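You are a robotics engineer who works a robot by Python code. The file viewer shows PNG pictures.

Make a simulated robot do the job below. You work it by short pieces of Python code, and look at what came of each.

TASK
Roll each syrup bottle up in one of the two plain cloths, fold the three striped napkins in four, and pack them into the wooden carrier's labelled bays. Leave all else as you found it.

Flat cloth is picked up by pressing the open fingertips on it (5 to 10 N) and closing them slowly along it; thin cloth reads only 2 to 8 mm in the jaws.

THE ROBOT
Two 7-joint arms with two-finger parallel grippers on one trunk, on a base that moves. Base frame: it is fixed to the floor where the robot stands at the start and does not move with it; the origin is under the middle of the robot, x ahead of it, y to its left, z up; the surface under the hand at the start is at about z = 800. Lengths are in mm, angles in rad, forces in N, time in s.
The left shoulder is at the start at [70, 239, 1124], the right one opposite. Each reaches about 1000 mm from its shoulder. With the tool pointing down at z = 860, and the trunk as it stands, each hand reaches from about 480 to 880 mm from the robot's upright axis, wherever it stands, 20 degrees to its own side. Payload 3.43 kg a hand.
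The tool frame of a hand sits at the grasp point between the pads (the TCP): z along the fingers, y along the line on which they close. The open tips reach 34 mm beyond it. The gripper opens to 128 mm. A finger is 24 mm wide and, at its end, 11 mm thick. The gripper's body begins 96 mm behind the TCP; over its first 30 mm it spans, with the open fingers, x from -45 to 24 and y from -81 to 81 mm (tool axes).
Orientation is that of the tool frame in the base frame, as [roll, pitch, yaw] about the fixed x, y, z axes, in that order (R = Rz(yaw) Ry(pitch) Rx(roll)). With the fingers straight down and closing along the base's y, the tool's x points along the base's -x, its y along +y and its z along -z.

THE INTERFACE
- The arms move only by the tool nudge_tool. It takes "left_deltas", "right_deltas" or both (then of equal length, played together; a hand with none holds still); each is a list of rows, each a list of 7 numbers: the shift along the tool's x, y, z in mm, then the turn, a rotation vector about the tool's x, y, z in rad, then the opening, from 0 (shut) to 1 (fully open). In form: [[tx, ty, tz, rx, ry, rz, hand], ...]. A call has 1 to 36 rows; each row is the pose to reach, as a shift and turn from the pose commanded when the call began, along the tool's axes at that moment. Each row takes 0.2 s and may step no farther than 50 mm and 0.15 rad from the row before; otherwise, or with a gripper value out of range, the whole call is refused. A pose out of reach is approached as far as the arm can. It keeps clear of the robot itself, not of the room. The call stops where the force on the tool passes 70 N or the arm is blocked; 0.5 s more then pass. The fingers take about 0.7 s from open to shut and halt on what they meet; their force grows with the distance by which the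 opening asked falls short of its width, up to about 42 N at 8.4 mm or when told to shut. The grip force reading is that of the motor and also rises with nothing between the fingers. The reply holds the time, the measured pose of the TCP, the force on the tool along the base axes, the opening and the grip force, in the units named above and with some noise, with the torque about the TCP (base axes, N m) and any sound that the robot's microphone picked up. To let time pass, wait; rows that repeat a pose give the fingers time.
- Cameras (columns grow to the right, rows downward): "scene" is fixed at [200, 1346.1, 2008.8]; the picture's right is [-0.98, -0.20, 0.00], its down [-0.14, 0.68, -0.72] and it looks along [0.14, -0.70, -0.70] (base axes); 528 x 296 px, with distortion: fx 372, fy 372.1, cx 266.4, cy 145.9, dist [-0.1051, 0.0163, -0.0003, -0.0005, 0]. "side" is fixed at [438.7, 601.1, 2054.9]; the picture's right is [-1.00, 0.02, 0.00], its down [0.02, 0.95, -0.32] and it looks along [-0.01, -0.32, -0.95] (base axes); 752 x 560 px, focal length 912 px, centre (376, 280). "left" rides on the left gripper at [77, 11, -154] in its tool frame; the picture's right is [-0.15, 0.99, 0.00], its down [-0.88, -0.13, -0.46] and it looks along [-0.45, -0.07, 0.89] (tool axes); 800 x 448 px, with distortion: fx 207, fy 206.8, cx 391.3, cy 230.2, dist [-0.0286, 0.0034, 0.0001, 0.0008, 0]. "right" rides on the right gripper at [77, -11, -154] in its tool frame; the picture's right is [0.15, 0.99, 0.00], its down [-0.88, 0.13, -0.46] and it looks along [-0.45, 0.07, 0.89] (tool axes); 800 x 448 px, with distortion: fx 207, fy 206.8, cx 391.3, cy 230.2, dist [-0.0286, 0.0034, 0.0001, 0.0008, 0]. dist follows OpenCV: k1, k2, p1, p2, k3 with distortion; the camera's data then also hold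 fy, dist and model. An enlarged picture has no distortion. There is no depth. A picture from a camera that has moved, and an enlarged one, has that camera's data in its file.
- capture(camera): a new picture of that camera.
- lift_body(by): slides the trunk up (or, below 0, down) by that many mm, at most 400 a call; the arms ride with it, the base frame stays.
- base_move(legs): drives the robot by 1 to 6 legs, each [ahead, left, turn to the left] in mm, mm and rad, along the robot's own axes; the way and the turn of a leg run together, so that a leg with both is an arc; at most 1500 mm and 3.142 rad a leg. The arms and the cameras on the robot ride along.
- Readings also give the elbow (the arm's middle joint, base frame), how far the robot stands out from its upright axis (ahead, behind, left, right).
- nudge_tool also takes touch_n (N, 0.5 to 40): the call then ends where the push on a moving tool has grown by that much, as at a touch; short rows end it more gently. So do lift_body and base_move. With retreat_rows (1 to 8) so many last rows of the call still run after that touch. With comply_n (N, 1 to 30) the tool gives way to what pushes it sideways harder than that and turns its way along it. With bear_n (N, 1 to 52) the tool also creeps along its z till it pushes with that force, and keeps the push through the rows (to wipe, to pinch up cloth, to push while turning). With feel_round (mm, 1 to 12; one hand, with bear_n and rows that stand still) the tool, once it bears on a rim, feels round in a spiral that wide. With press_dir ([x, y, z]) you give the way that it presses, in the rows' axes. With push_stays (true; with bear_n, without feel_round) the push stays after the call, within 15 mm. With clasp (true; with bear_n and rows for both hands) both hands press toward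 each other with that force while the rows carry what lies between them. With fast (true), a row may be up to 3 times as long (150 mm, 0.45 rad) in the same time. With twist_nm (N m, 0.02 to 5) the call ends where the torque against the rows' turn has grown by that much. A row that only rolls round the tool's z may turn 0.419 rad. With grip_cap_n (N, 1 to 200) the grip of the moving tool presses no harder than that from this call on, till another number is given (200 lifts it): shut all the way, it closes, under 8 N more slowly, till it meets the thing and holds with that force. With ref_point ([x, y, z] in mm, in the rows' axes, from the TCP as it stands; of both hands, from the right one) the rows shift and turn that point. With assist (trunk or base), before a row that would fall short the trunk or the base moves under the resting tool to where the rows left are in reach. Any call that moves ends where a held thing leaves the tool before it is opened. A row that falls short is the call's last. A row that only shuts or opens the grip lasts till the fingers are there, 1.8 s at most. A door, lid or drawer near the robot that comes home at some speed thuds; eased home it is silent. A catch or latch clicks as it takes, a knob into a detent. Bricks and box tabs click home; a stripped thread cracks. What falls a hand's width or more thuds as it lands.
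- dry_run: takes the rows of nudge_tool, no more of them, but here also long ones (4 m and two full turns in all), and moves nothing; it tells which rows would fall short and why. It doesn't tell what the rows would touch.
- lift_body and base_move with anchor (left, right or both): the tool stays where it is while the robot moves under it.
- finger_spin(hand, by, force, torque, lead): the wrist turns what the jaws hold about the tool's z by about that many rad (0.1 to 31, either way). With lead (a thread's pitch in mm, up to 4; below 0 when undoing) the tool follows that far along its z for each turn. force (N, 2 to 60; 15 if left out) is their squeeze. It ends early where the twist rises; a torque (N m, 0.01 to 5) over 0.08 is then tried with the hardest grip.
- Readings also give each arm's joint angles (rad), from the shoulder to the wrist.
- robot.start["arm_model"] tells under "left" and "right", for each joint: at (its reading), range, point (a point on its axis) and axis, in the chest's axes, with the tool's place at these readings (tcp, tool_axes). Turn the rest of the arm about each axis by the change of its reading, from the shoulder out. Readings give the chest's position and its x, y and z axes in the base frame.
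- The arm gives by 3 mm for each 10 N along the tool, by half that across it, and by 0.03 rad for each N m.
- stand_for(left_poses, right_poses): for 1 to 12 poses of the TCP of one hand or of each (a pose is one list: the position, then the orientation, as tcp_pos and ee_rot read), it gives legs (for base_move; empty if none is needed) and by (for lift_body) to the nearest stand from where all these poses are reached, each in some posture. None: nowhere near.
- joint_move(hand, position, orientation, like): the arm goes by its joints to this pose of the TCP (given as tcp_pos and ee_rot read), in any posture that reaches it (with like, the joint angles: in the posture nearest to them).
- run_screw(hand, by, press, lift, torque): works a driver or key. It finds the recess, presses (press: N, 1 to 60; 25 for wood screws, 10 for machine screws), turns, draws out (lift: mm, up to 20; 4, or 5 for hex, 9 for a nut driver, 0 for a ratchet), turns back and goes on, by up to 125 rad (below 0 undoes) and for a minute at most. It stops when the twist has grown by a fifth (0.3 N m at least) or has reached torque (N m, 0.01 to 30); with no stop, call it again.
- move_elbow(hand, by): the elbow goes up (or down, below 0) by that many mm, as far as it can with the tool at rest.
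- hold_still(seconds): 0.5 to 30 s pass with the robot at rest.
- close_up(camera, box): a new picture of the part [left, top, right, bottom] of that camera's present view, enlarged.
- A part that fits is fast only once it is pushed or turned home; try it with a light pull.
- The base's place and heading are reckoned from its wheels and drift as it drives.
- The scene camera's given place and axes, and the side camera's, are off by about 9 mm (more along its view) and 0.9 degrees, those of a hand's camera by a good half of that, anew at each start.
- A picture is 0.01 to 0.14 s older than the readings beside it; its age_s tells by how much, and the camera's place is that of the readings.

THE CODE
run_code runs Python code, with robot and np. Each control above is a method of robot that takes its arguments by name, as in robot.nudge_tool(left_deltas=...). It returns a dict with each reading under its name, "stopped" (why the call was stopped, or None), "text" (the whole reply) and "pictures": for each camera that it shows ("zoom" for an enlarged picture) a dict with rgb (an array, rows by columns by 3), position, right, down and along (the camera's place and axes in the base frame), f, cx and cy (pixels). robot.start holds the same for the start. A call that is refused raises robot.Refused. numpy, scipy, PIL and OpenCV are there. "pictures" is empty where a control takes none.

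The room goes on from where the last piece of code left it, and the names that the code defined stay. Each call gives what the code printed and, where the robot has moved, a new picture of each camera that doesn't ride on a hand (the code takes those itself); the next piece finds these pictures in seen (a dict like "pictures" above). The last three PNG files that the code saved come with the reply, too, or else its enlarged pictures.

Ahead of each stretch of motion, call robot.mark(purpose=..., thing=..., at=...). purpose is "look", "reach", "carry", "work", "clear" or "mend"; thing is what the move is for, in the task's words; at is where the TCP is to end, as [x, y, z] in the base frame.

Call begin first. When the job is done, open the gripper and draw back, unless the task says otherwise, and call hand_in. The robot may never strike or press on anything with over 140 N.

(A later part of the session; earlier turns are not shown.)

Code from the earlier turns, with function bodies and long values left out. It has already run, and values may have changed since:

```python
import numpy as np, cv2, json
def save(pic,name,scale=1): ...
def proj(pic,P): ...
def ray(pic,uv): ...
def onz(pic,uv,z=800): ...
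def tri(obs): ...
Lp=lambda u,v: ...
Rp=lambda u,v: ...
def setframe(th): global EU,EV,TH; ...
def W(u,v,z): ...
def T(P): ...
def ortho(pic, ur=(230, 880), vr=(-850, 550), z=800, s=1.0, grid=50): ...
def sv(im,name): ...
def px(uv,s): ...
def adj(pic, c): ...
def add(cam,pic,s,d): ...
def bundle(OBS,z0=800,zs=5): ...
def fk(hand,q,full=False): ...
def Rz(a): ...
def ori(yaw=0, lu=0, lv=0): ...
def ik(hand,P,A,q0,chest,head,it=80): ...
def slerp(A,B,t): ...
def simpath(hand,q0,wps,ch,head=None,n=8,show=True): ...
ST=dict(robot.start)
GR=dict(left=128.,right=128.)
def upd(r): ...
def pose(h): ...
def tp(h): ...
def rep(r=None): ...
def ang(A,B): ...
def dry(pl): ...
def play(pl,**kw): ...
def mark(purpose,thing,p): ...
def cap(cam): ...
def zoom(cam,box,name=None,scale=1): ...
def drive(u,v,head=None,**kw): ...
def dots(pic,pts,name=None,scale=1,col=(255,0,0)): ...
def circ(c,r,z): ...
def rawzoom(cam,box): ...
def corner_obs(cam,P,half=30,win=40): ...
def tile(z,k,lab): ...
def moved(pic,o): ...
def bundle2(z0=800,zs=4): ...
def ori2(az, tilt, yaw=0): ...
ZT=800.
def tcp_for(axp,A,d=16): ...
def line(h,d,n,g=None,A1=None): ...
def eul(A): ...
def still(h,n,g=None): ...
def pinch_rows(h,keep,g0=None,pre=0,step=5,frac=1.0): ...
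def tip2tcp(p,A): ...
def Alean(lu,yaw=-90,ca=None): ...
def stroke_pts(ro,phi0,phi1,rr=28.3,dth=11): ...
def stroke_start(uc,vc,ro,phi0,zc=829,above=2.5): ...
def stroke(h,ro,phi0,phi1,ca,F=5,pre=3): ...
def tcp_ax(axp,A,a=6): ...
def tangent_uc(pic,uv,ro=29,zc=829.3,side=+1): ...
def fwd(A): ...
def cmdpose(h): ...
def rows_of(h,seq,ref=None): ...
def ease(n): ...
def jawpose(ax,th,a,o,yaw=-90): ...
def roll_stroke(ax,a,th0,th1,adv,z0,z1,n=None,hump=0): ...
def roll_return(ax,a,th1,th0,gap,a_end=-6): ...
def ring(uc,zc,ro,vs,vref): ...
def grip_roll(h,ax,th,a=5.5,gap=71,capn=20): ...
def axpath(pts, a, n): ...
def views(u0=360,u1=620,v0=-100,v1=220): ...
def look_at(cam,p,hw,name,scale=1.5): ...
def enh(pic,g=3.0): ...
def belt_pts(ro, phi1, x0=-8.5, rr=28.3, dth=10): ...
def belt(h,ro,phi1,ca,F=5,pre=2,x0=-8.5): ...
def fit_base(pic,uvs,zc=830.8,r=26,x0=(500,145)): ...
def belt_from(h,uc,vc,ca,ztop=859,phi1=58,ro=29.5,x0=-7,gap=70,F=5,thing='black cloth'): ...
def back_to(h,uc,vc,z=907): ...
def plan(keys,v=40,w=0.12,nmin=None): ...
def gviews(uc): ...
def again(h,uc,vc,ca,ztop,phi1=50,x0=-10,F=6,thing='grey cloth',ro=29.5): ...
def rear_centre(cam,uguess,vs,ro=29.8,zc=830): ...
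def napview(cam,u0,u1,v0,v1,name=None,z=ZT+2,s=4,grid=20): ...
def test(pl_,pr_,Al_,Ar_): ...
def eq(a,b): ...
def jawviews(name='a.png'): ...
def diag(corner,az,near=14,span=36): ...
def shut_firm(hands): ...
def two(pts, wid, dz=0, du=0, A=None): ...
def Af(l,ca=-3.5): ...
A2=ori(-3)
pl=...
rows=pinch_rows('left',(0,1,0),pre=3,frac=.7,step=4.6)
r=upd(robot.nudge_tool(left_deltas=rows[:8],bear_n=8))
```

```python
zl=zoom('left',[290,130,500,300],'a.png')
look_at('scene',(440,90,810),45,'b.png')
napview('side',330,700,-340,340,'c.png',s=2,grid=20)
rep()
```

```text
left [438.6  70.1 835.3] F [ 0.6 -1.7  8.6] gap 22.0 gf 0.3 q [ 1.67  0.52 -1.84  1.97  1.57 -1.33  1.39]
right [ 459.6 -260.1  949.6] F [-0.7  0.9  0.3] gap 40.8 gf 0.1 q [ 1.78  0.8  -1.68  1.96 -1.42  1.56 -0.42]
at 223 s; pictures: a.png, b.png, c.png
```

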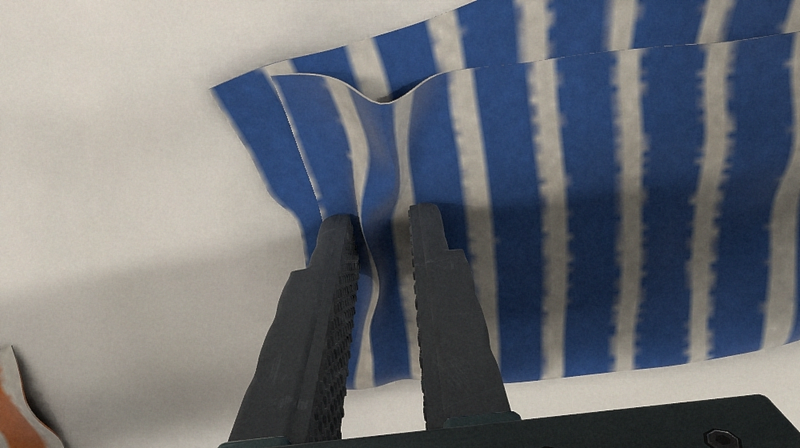

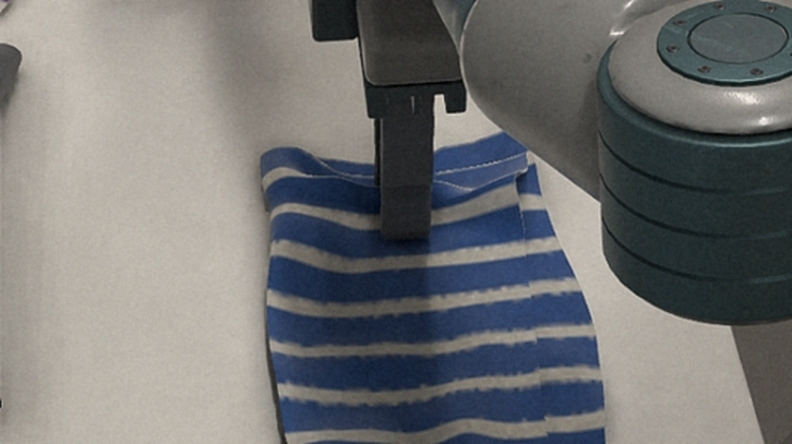

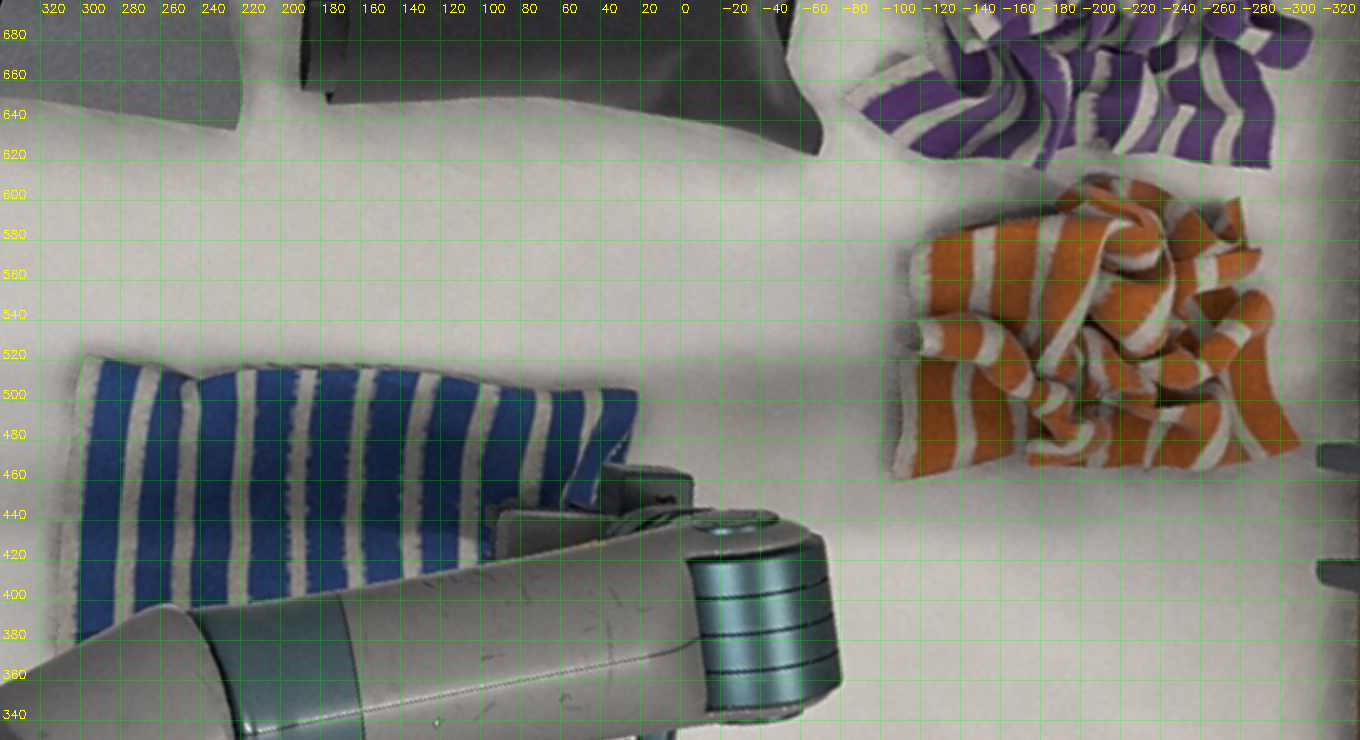

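```python
zl=zoom('left',[290,130,500,300])
sv(ortho(zl,(340,540),(-10,160),ZT+1,s=5,grid=20),'a.png')
zl2=zoom('left',[350,180,430,270],'b.png')
napview('scene',340,540,-10,160,'c.png',s=4,grid=20)
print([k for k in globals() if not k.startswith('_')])
```

```text
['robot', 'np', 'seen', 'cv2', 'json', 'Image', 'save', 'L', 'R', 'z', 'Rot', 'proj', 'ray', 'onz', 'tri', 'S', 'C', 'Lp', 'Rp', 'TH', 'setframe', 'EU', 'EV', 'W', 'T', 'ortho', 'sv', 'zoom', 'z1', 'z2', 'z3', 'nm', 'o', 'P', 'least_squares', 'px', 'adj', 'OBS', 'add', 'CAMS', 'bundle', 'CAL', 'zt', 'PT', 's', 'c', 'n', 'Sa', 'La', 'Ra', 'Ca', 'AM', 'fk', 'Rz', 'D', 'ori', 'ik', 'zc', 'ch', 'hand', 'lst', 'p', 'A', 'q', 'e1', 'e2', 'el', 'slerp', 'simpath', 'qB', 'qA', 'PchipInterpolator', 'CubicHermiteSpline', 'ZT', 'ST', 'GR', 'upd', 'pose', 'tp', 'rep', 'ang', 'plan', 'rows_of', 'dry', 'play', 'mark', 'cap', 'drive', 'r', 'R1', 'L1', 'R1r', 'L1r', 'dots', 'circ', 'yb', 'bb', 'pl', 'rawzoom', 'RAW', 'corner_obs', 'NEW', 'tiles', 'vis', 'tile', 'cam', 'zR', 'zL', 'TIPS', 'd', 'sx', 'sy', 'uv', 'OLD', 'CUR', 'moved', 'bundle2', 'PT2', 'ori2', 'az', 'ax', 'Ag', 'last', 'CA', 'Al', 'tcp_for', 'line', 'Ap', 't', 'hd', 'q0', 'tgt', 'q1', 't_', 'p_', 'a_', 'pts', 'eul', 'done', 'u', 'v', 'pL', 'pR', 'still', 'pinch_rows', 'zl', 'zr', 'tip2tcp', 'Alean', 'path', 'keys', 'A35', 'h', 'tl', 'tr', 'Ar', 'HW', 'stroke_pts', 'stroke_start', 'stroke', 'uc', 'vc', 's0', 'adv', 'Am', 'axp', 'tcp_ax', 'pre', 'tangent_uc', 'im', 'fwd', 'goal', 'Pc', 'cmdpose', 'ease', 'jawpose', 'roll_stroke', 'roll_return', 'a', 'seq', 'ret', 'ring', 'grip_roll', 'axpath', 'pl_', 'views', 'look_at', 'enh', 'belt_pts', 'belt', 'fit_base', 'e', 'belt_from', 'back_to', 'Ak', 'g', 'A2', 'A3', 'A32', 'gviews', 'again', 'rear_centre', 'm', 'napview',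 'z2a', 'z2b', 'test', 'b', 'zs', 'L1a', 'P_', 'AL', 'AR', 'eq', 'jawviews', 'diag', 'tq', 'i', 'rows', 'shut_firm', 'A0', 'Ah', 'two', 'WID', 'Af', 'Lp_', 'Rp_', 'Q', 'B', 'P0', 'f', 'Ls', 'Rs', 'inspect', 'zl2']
at 223 s; pictures: a.png, b.png, c.png
```

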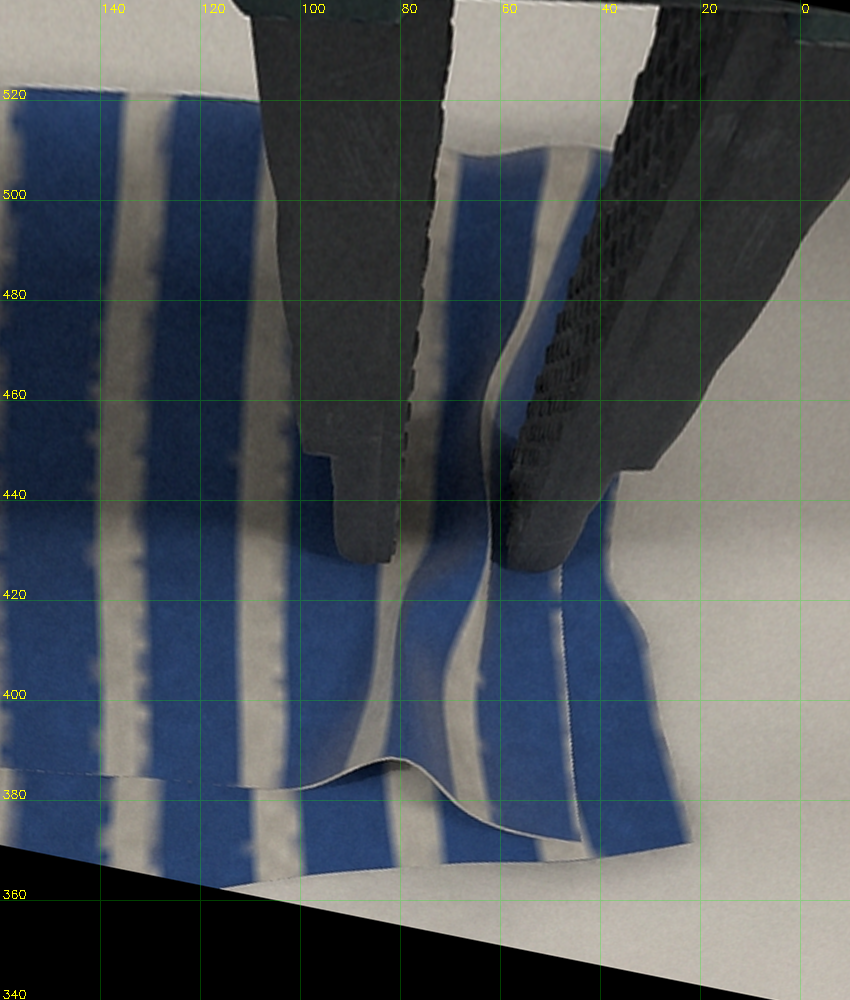

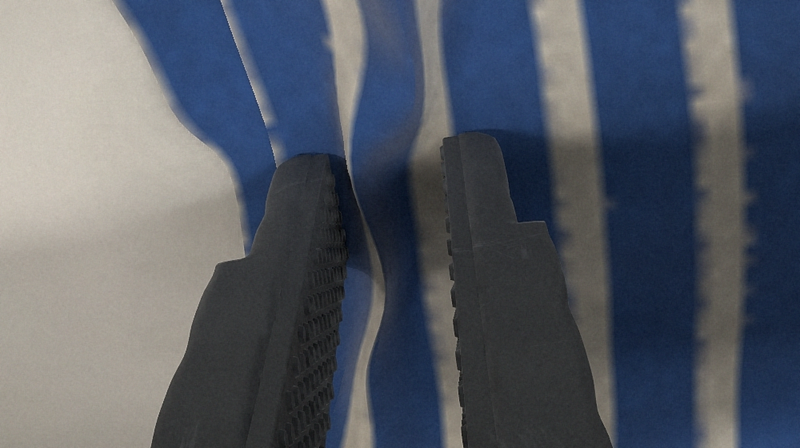

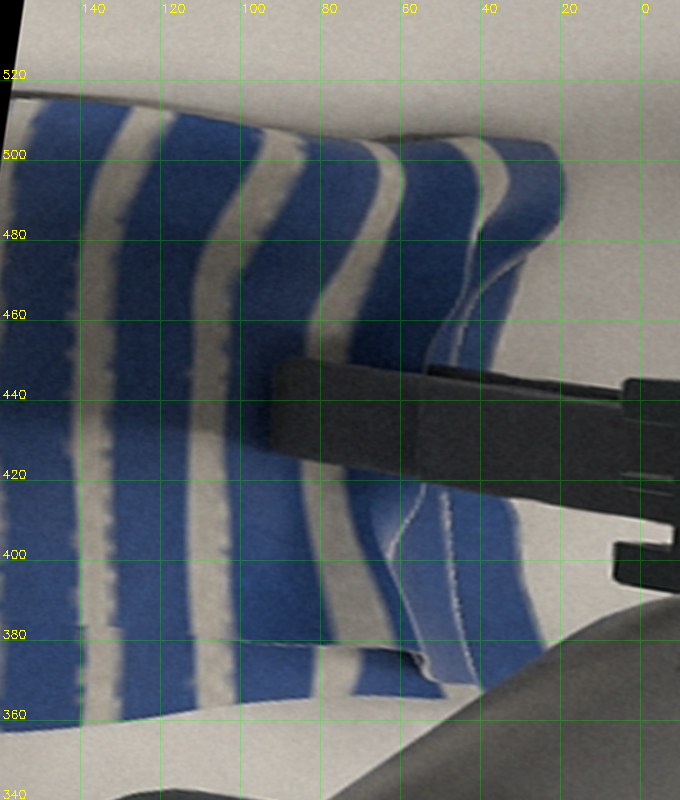

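```python
mark('reach','blue striped napkin',(438.6,79,835))
rows=pinch_rows('left',(0,1,0),step=3)
print(np.round(rows,3))
r=upd(robot.nudge_tool(left_deltas=rows,bear_n=9));GR['left']=0
rep(r)
zl=zoom('left',[290,130,500,300])
sv(ortho(zl,(340,540),(-10,160),ZT+1,s=5,grid=20),'a.png')
zl2=zoom('left',[350,180,430,270],'b.png')
```

```text
[[0.   1.52 0.   0.   0.   0.   0.15]
 [0.   3.05 0.   0.   0.   0.   0.12]
 [0.   4.57 0.   0.   0.   0.   0.1 ]
 [0.   9.07 0.   0.   0.   0.   0.  ]
 [0.   9.07 0.   0.   0.   0.   0.  ]]
left [439.1  79.4 835.3] F [-0.4 -3.1  9.9] gap 2.0 gf 42.0 q [ 1.67  0.55 -1.84  1.98  1.56 -1.33  1.38]
right [ 459.5 -260.1  949.7] F [-0.9  0.6  0.1] gap 40.8 gf 0.1 q [ 1.78  0.8  -1.68  1.96 -1.42  1.56 -0.42]
at 225 s; pictures: scene, side, a.png, b.png
```

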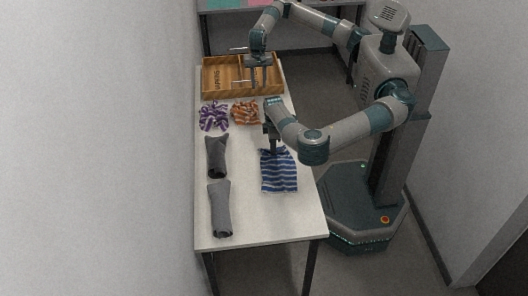

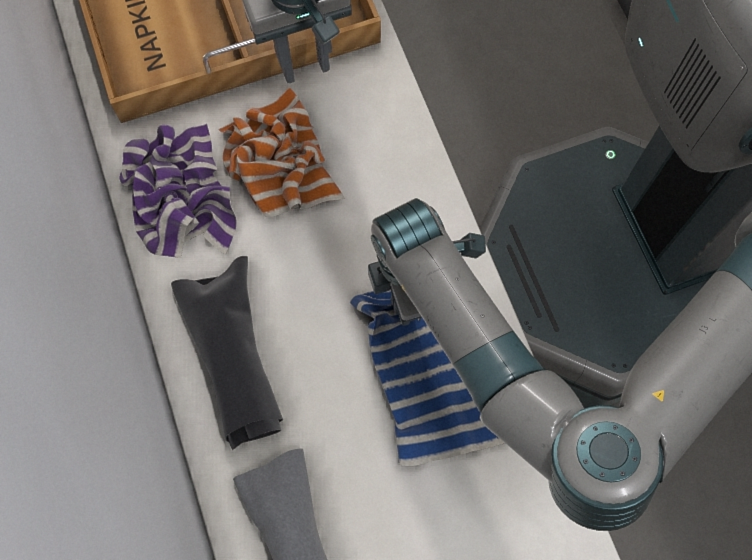

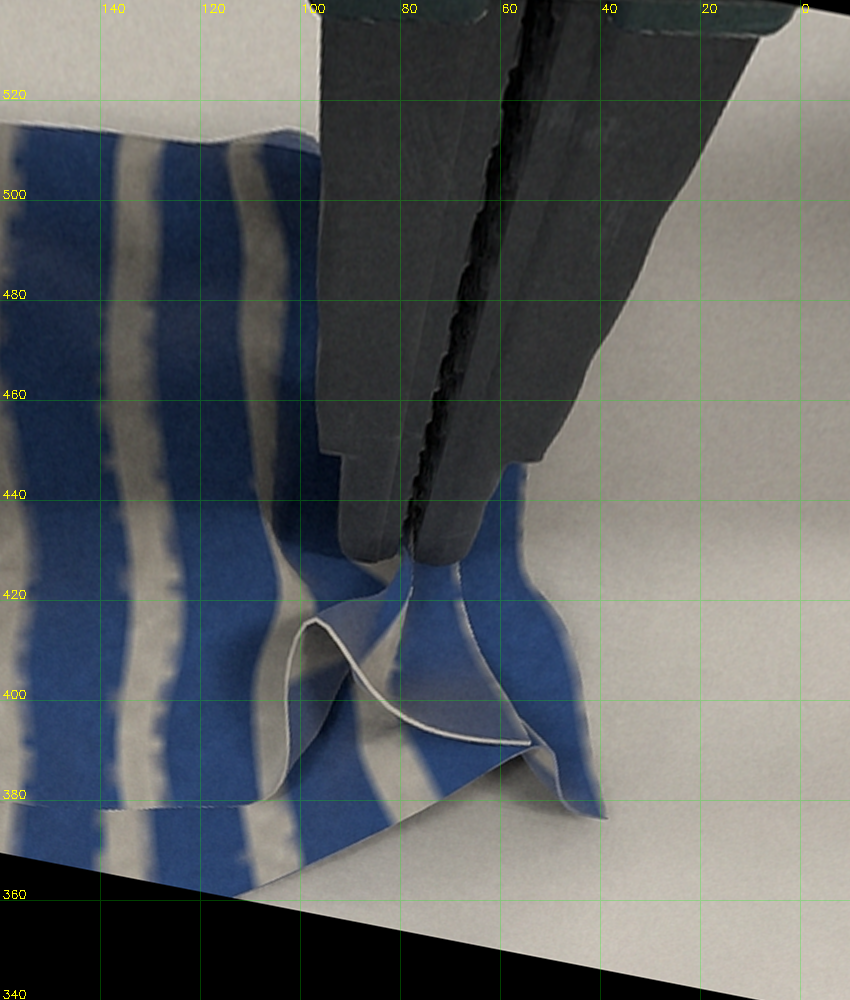

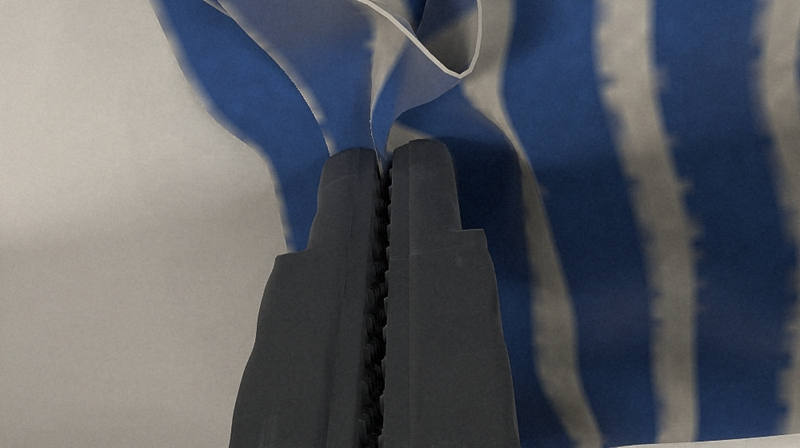

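```python
mark('work','blue striped napkin',(445,280,835))
def Afl(lv,yaw=-3): return ori2(-90+yaw*0,0)@np.eye(3) if False else Rz(np.radians(yaw))@ori(0,0,lv)
keys=[(tip2tcp((439.5,88,828),Afl(3)),Afl(3),0),(tip2tcp((440.5,108,862),Afl(10)),Afl(10),0)]
pl=plan({'left':keys},v=18)
r=play(pl);rep(r)
zl=zoom('left',[270,110,520,310],'a.png')
look_at('scene',(440,130,840),45,'b.png')
look_at('side',(440,130,840),110,'c.png')
```

```text
left [441.6 115.1 894.8] F [ 1.2 -0.3 -0.1] gap 2.0 gf 41.9 q [ 1.71  0.73 -1.73  2.02  1.7  -1.31  1.21]
right [ 459.9 -259.8  949.5] F [-0.7  0.7  0.4] gap 40.8 gf 0.0 q [ 1.78  0.8  -1.68  1.96 -1.41  1.56 -0.42]
at 227 s; pictures: scene, side, a.png, b.png, c.png
```

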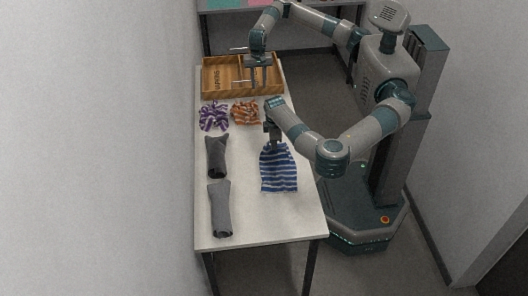

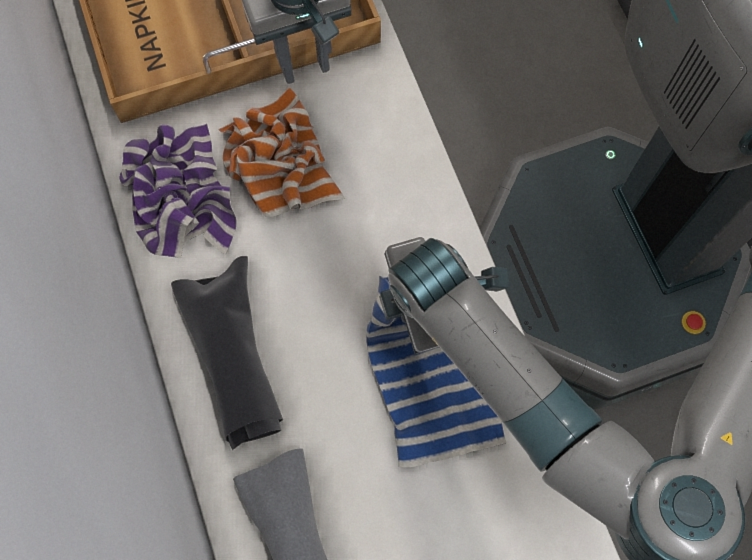

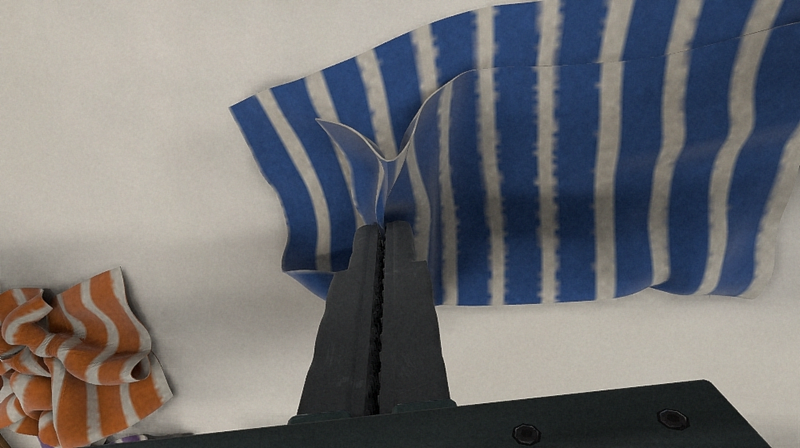

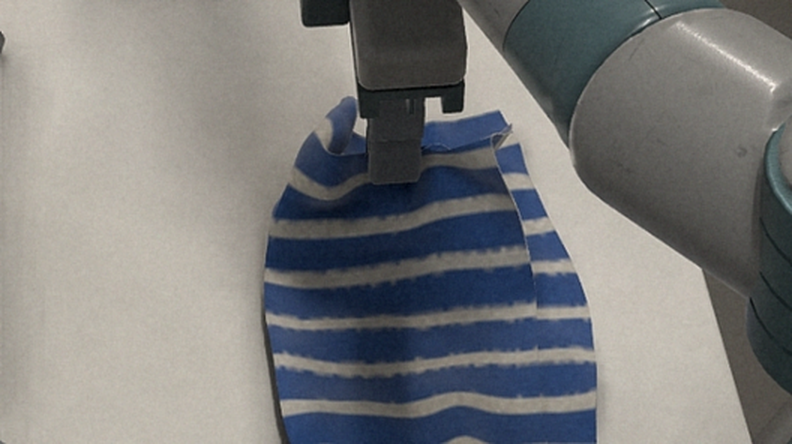

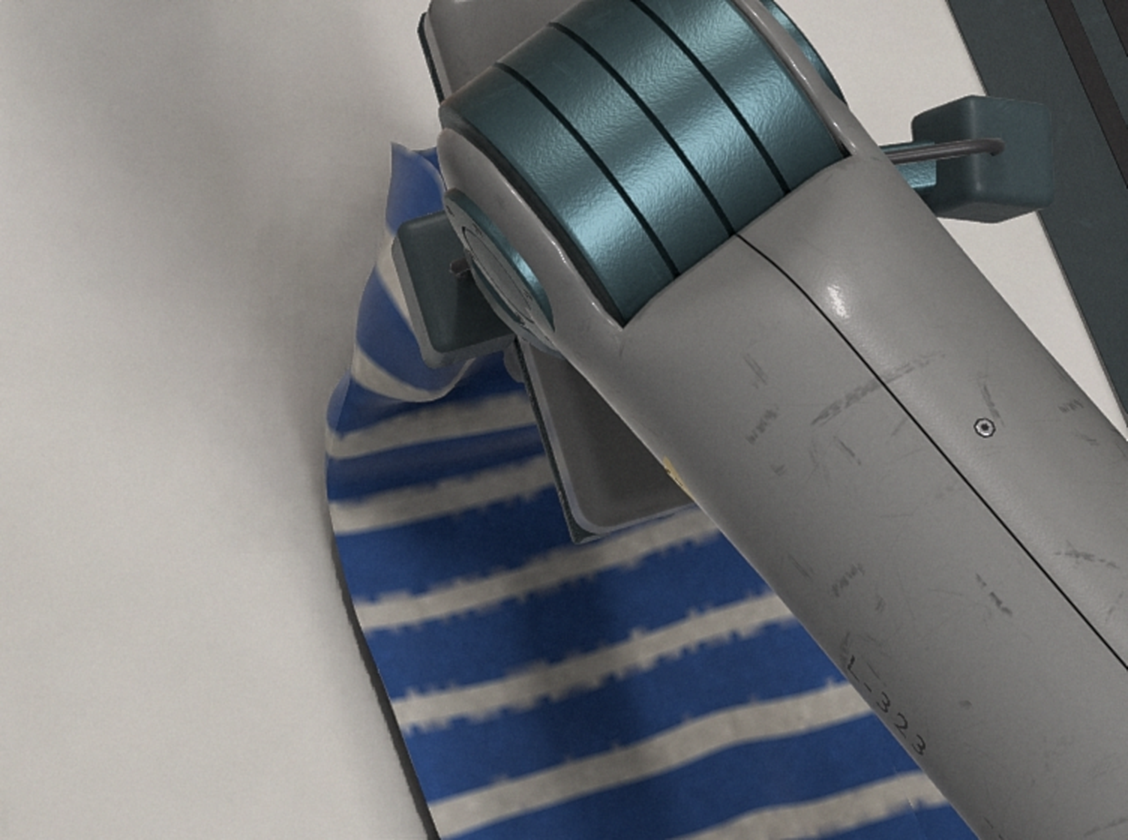

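```python
zl=zoom('left',[290,110,560,300])
sv(ortho(zl,(330,550),(-10,340),ZT+1,s=3.5,grid=20),'a.png')
napview('side',330,550,-10,340,'b.png',s=3.5,grid=20)
napview('scene',330,550,-10,340,'c.png',s=3.5,grid=20)
```

```text
at 227 s; pictures: a.png, b.png, c.png
```

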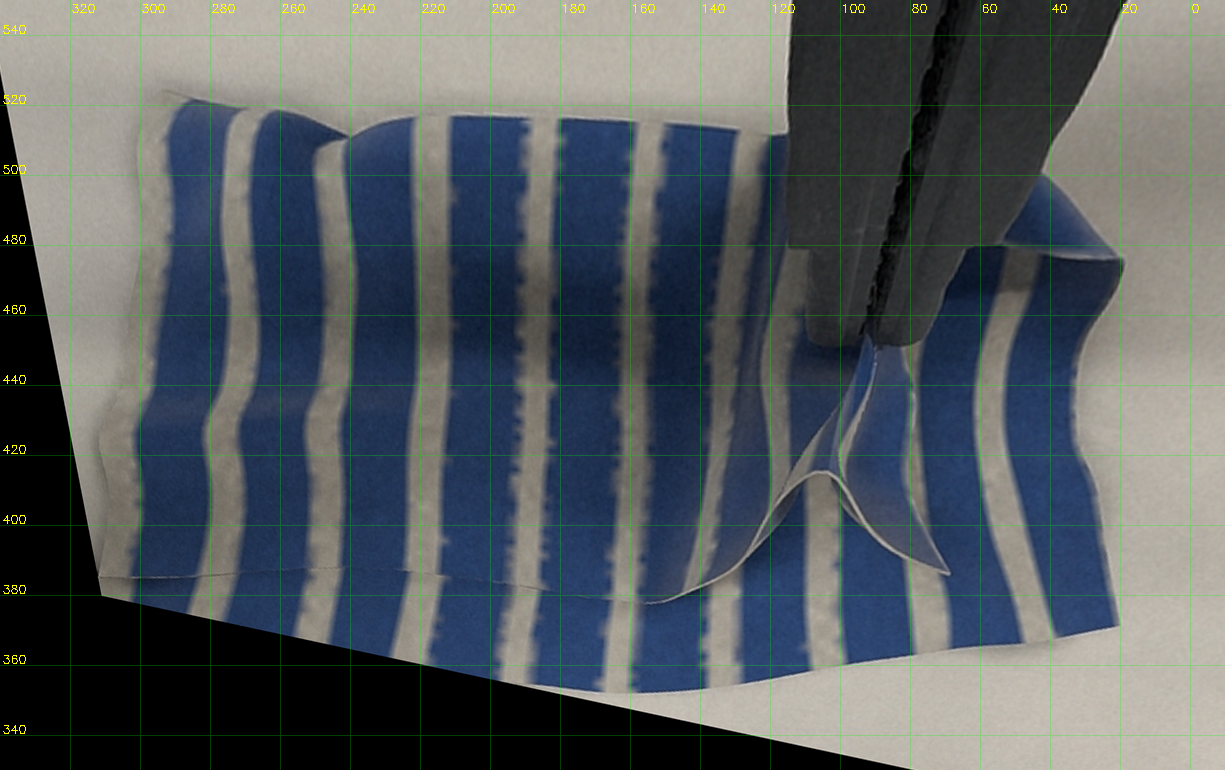

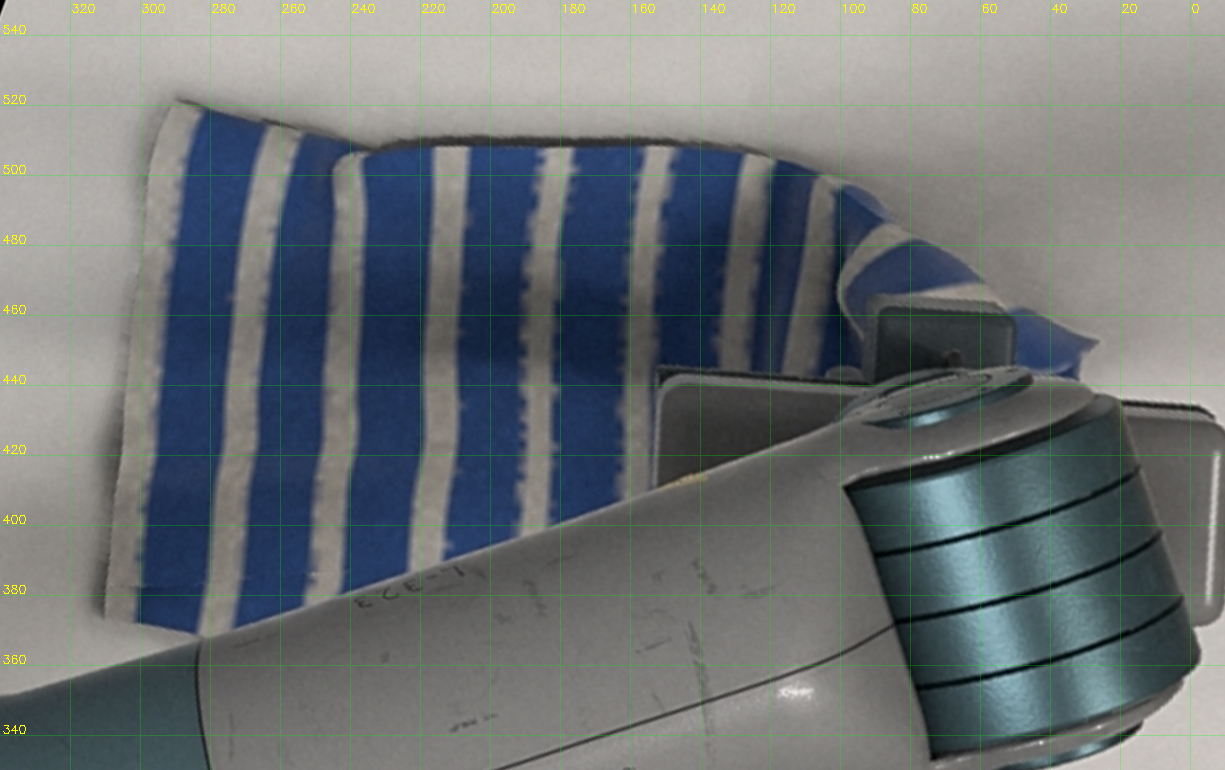

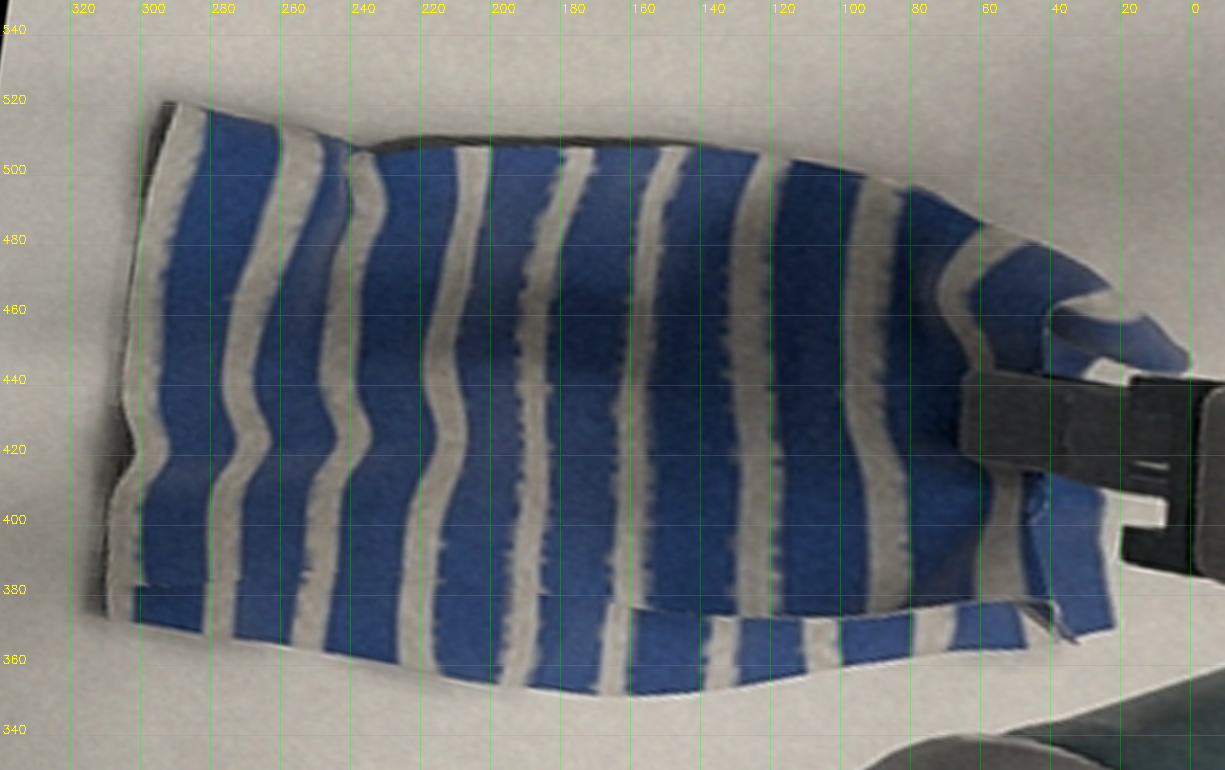

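```python
mark('mend','blue striped napkin',(434,58,835.6))
A3=ori(-3)
keys=[(tip2tcp((436.5,87,826),Afl(3)),Afl(3),0),((434,80,836.3),A3,0)]
r=play(plan({'left':keys},v=18));rep(r)
P,A=W(434,80,836.0),A3
seq=[(P-A[:,1]*(g-2)/2,A,g) for g in (14,24,34,44)]
r=play({'left':seq});rep(r)
mark('reach','blue striped napkin',(436,165,835))
keys=[((434,62,858),A3,56),((435,120,872),A3,90),((436,164,862),ori(-3.5),104)]
r=play(plan({'left':keys},v=28));rep(r)
zl=zoom('left',[250,110,540,300])
sv(ortho(zl,(330,550),(-10,340),ZT+1,s=3.5,grid=20),'a.png')
napview('scene',330,550,-10,340,'c.png',s=3.5,grid=20)
```

```text
left [433.4  79.6 836.2] F [-0.2  0.7 -0.2] gap 2.0 gf 42.2 q [ 1.67  0.54 -1.83  2.    1.56 -1.35  1.39]
right [ 459.8 -259.7  949.5] F [-0.5  0.7  0.1] gap 40.8 gf 0.0 q [ 1.78  0.8  -1.68  1.96 -1.42  1.56 -0.42]
left [433.   59.1 835.4] F [1.2 0.  0.5] gap 43.9 gf 0.1 q [ 1.66  0.5  -1.83  1.98  1.55 -1.35  1.43]
right [ 459.8 -259.7  949.5] F [-0.6  0.7  0.2] gap 40.8 gf 0.0 q [ 1.78  0.8  -1.68  1.96 -1.42  1.56 -0.42]
left [435.1 163.9 861.9] F [0.1 0.1 0.1] gap 104.0 gf 0.1 q [ 1.72  0.74 -1.83  2.05  1.59 -1.38  1.24]
right [ 459.8 -259.7  949.5] F [-0.8  0.6  0.6] gap 40.8 gf 0.0 q [ 1.78  0.8  -1.68  1.96 -1.41  1.56 -0.42]
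at 231 s; pictures: scene, side, a.png, c.png
```

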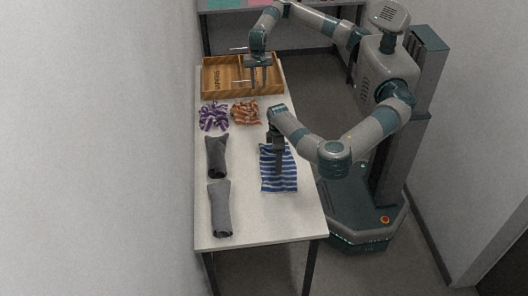

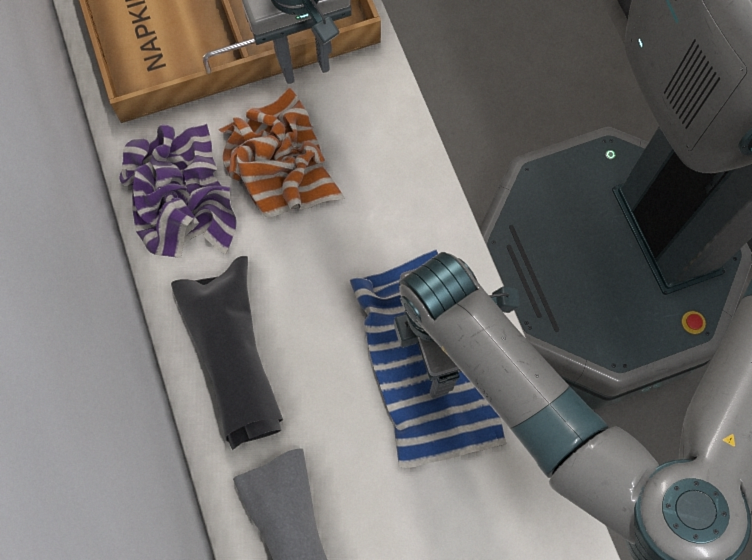

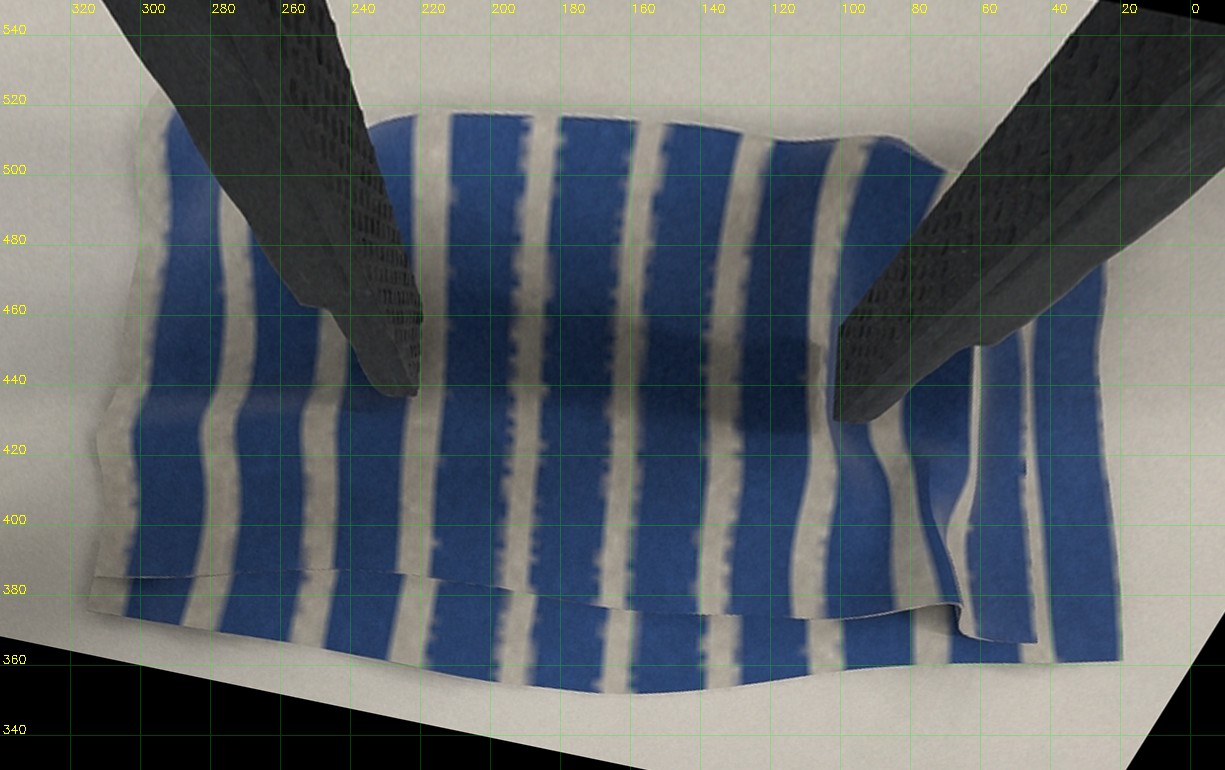

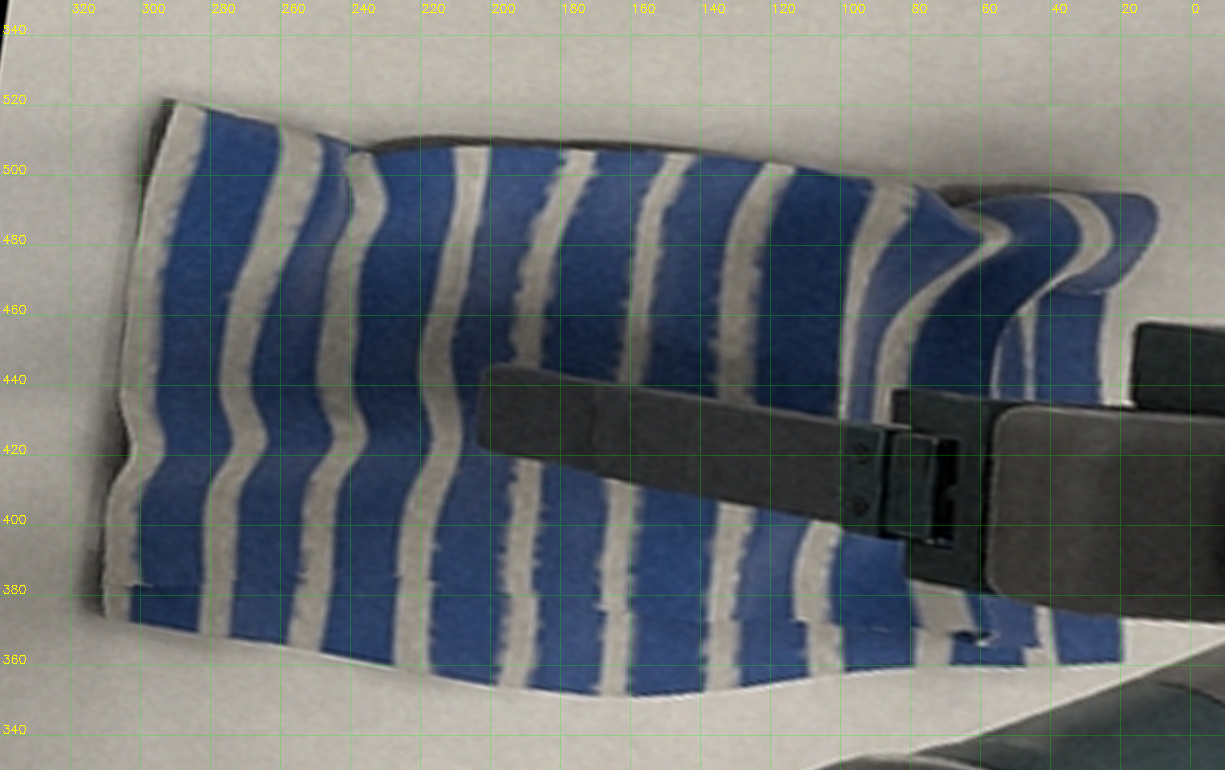

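```python
A=ori(-3.5)
r=play(plan({'left':[((436,166,836.5),A,104)]},v=13));rep(r)
rows=[[0,0,0,0,0,0,104/128]]*4+[[0,0,0,0,0,0,g/128] for g in np.linspace(104,50,12)[1:]]
r=upd(robot.nudge_tool(left_deltas=rows,bear_n=9));GR['left']=50;rep(r)
zl=zoom('left',[250,110,540,300],'b.png')
sv(ortho(zl,(330,550),(-10,340),ZT+1,s=3.5,grid=20),'a.png')
look_at('scene',(440,165,810),45,'c.png')
```

```text
left [436.2 166.3 836.3] F [ 0.2 -0.4 -0.2] gap 104.0 gf 0.0 q [ 1.69  0.74 -1.86  2.04  1.55 -1.34  1.23]
right [ 459.9 -259.5  949.5] F [-0.7  0.5  0.8] gap 40.8 gf 0.0 q [ 1.78  0.8  -1.68  1.96 -1.41  1.56 -0.42]
left [437.  165.9 835.1] F [-0.9  0.5 10. ] gap 49.9 gf 0.2 q [ 1.68  0.74 -1.86  2.04  1.55 -1.34  1.23]
right [ 459.5 -259.7  949.8] F [-0.8  0.6  0.7] gap 40.8 gf 0.1 q [ 1.78  0.79 -1.68  1.96 -1.41  1.56 -0.42]
at 236 s; pictures: scene, side, b.png, a.png, c.png
```

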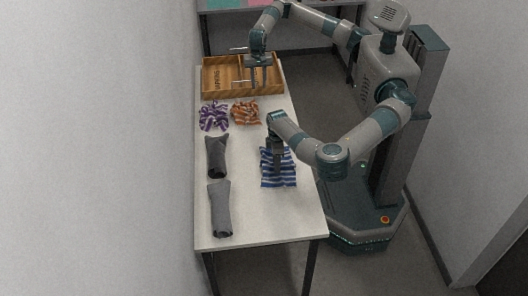

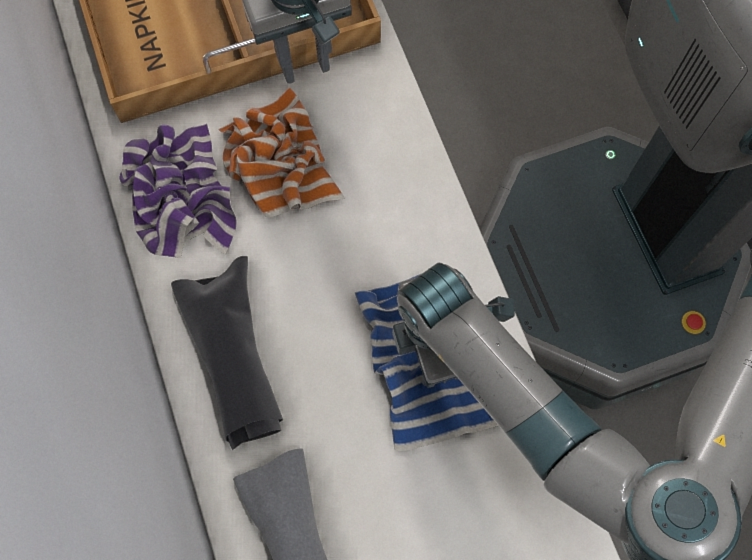

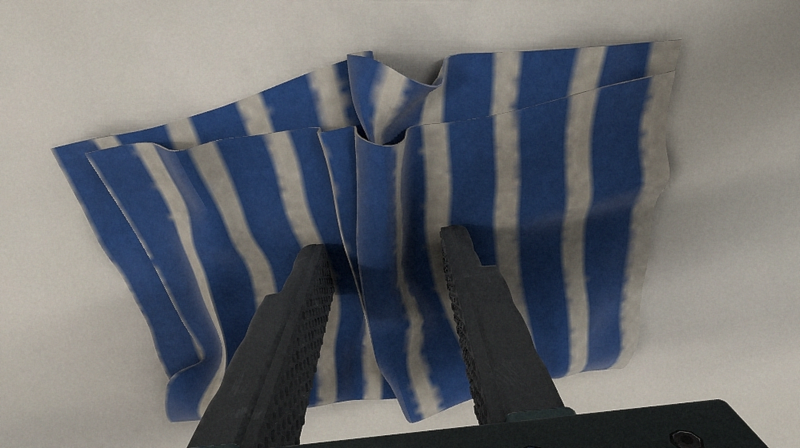

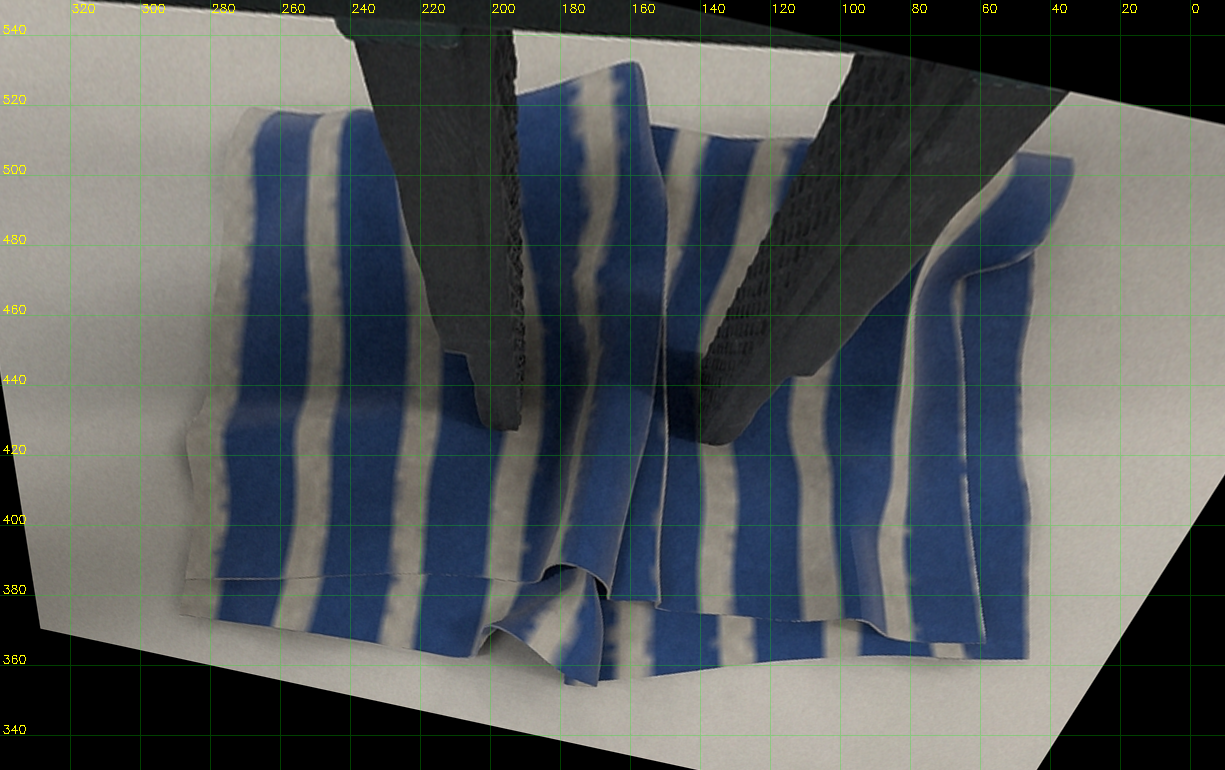

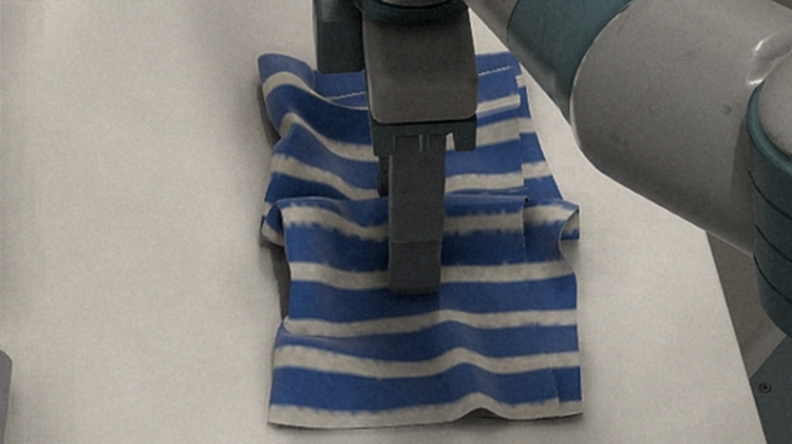

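```python
rows=pinch_rows('left',None,step=5)
r=upd(robot.nudge_tool(left_deltas=rows,bear_n=9));GR['left']=0;rep(r)
shut_firm(['left']);rep()
zl=zoom('left',[280,130,500,300],'b.png')
sv(ortho(zl,(330,550),(40,300),ZT+1,s=3.5,grid=20),'a.png')
look_at('scene',(440,165,810),40,'c.png')
```

```text
left [436.8 165.8 835.3] F [ 0.5 -1.9  8.8] gap 3.7 gf 6.7 q [ 1.68  0.74 -1.86  2.04  1.54 -1.34  1.23]
right [ 459.6 -260.   949.6] F [-0.7  0.5  0.5] gap 40.8 gf 0.1 q [ 1.78  0.79 -1.68  1.96 -1.41  1.56 -0.42]
left [436.9 165.8 835.3] F [-0.3 -2.1  7.5] gap 3.7 gf 6.3 q [ 1.68  0.74 -1.86  2.04  1.54 -1.35  1.23]
right [ 459.6 -259.9  949.7] F [-0.6  0.5  0.6] gap 40.8 gf 0.1 q [ 1.78  0.79 -1.68  1.96 -1.41  1.56 -0.42]
at 245 s; pictures: scene, side, b.png, a.png, c.png
```

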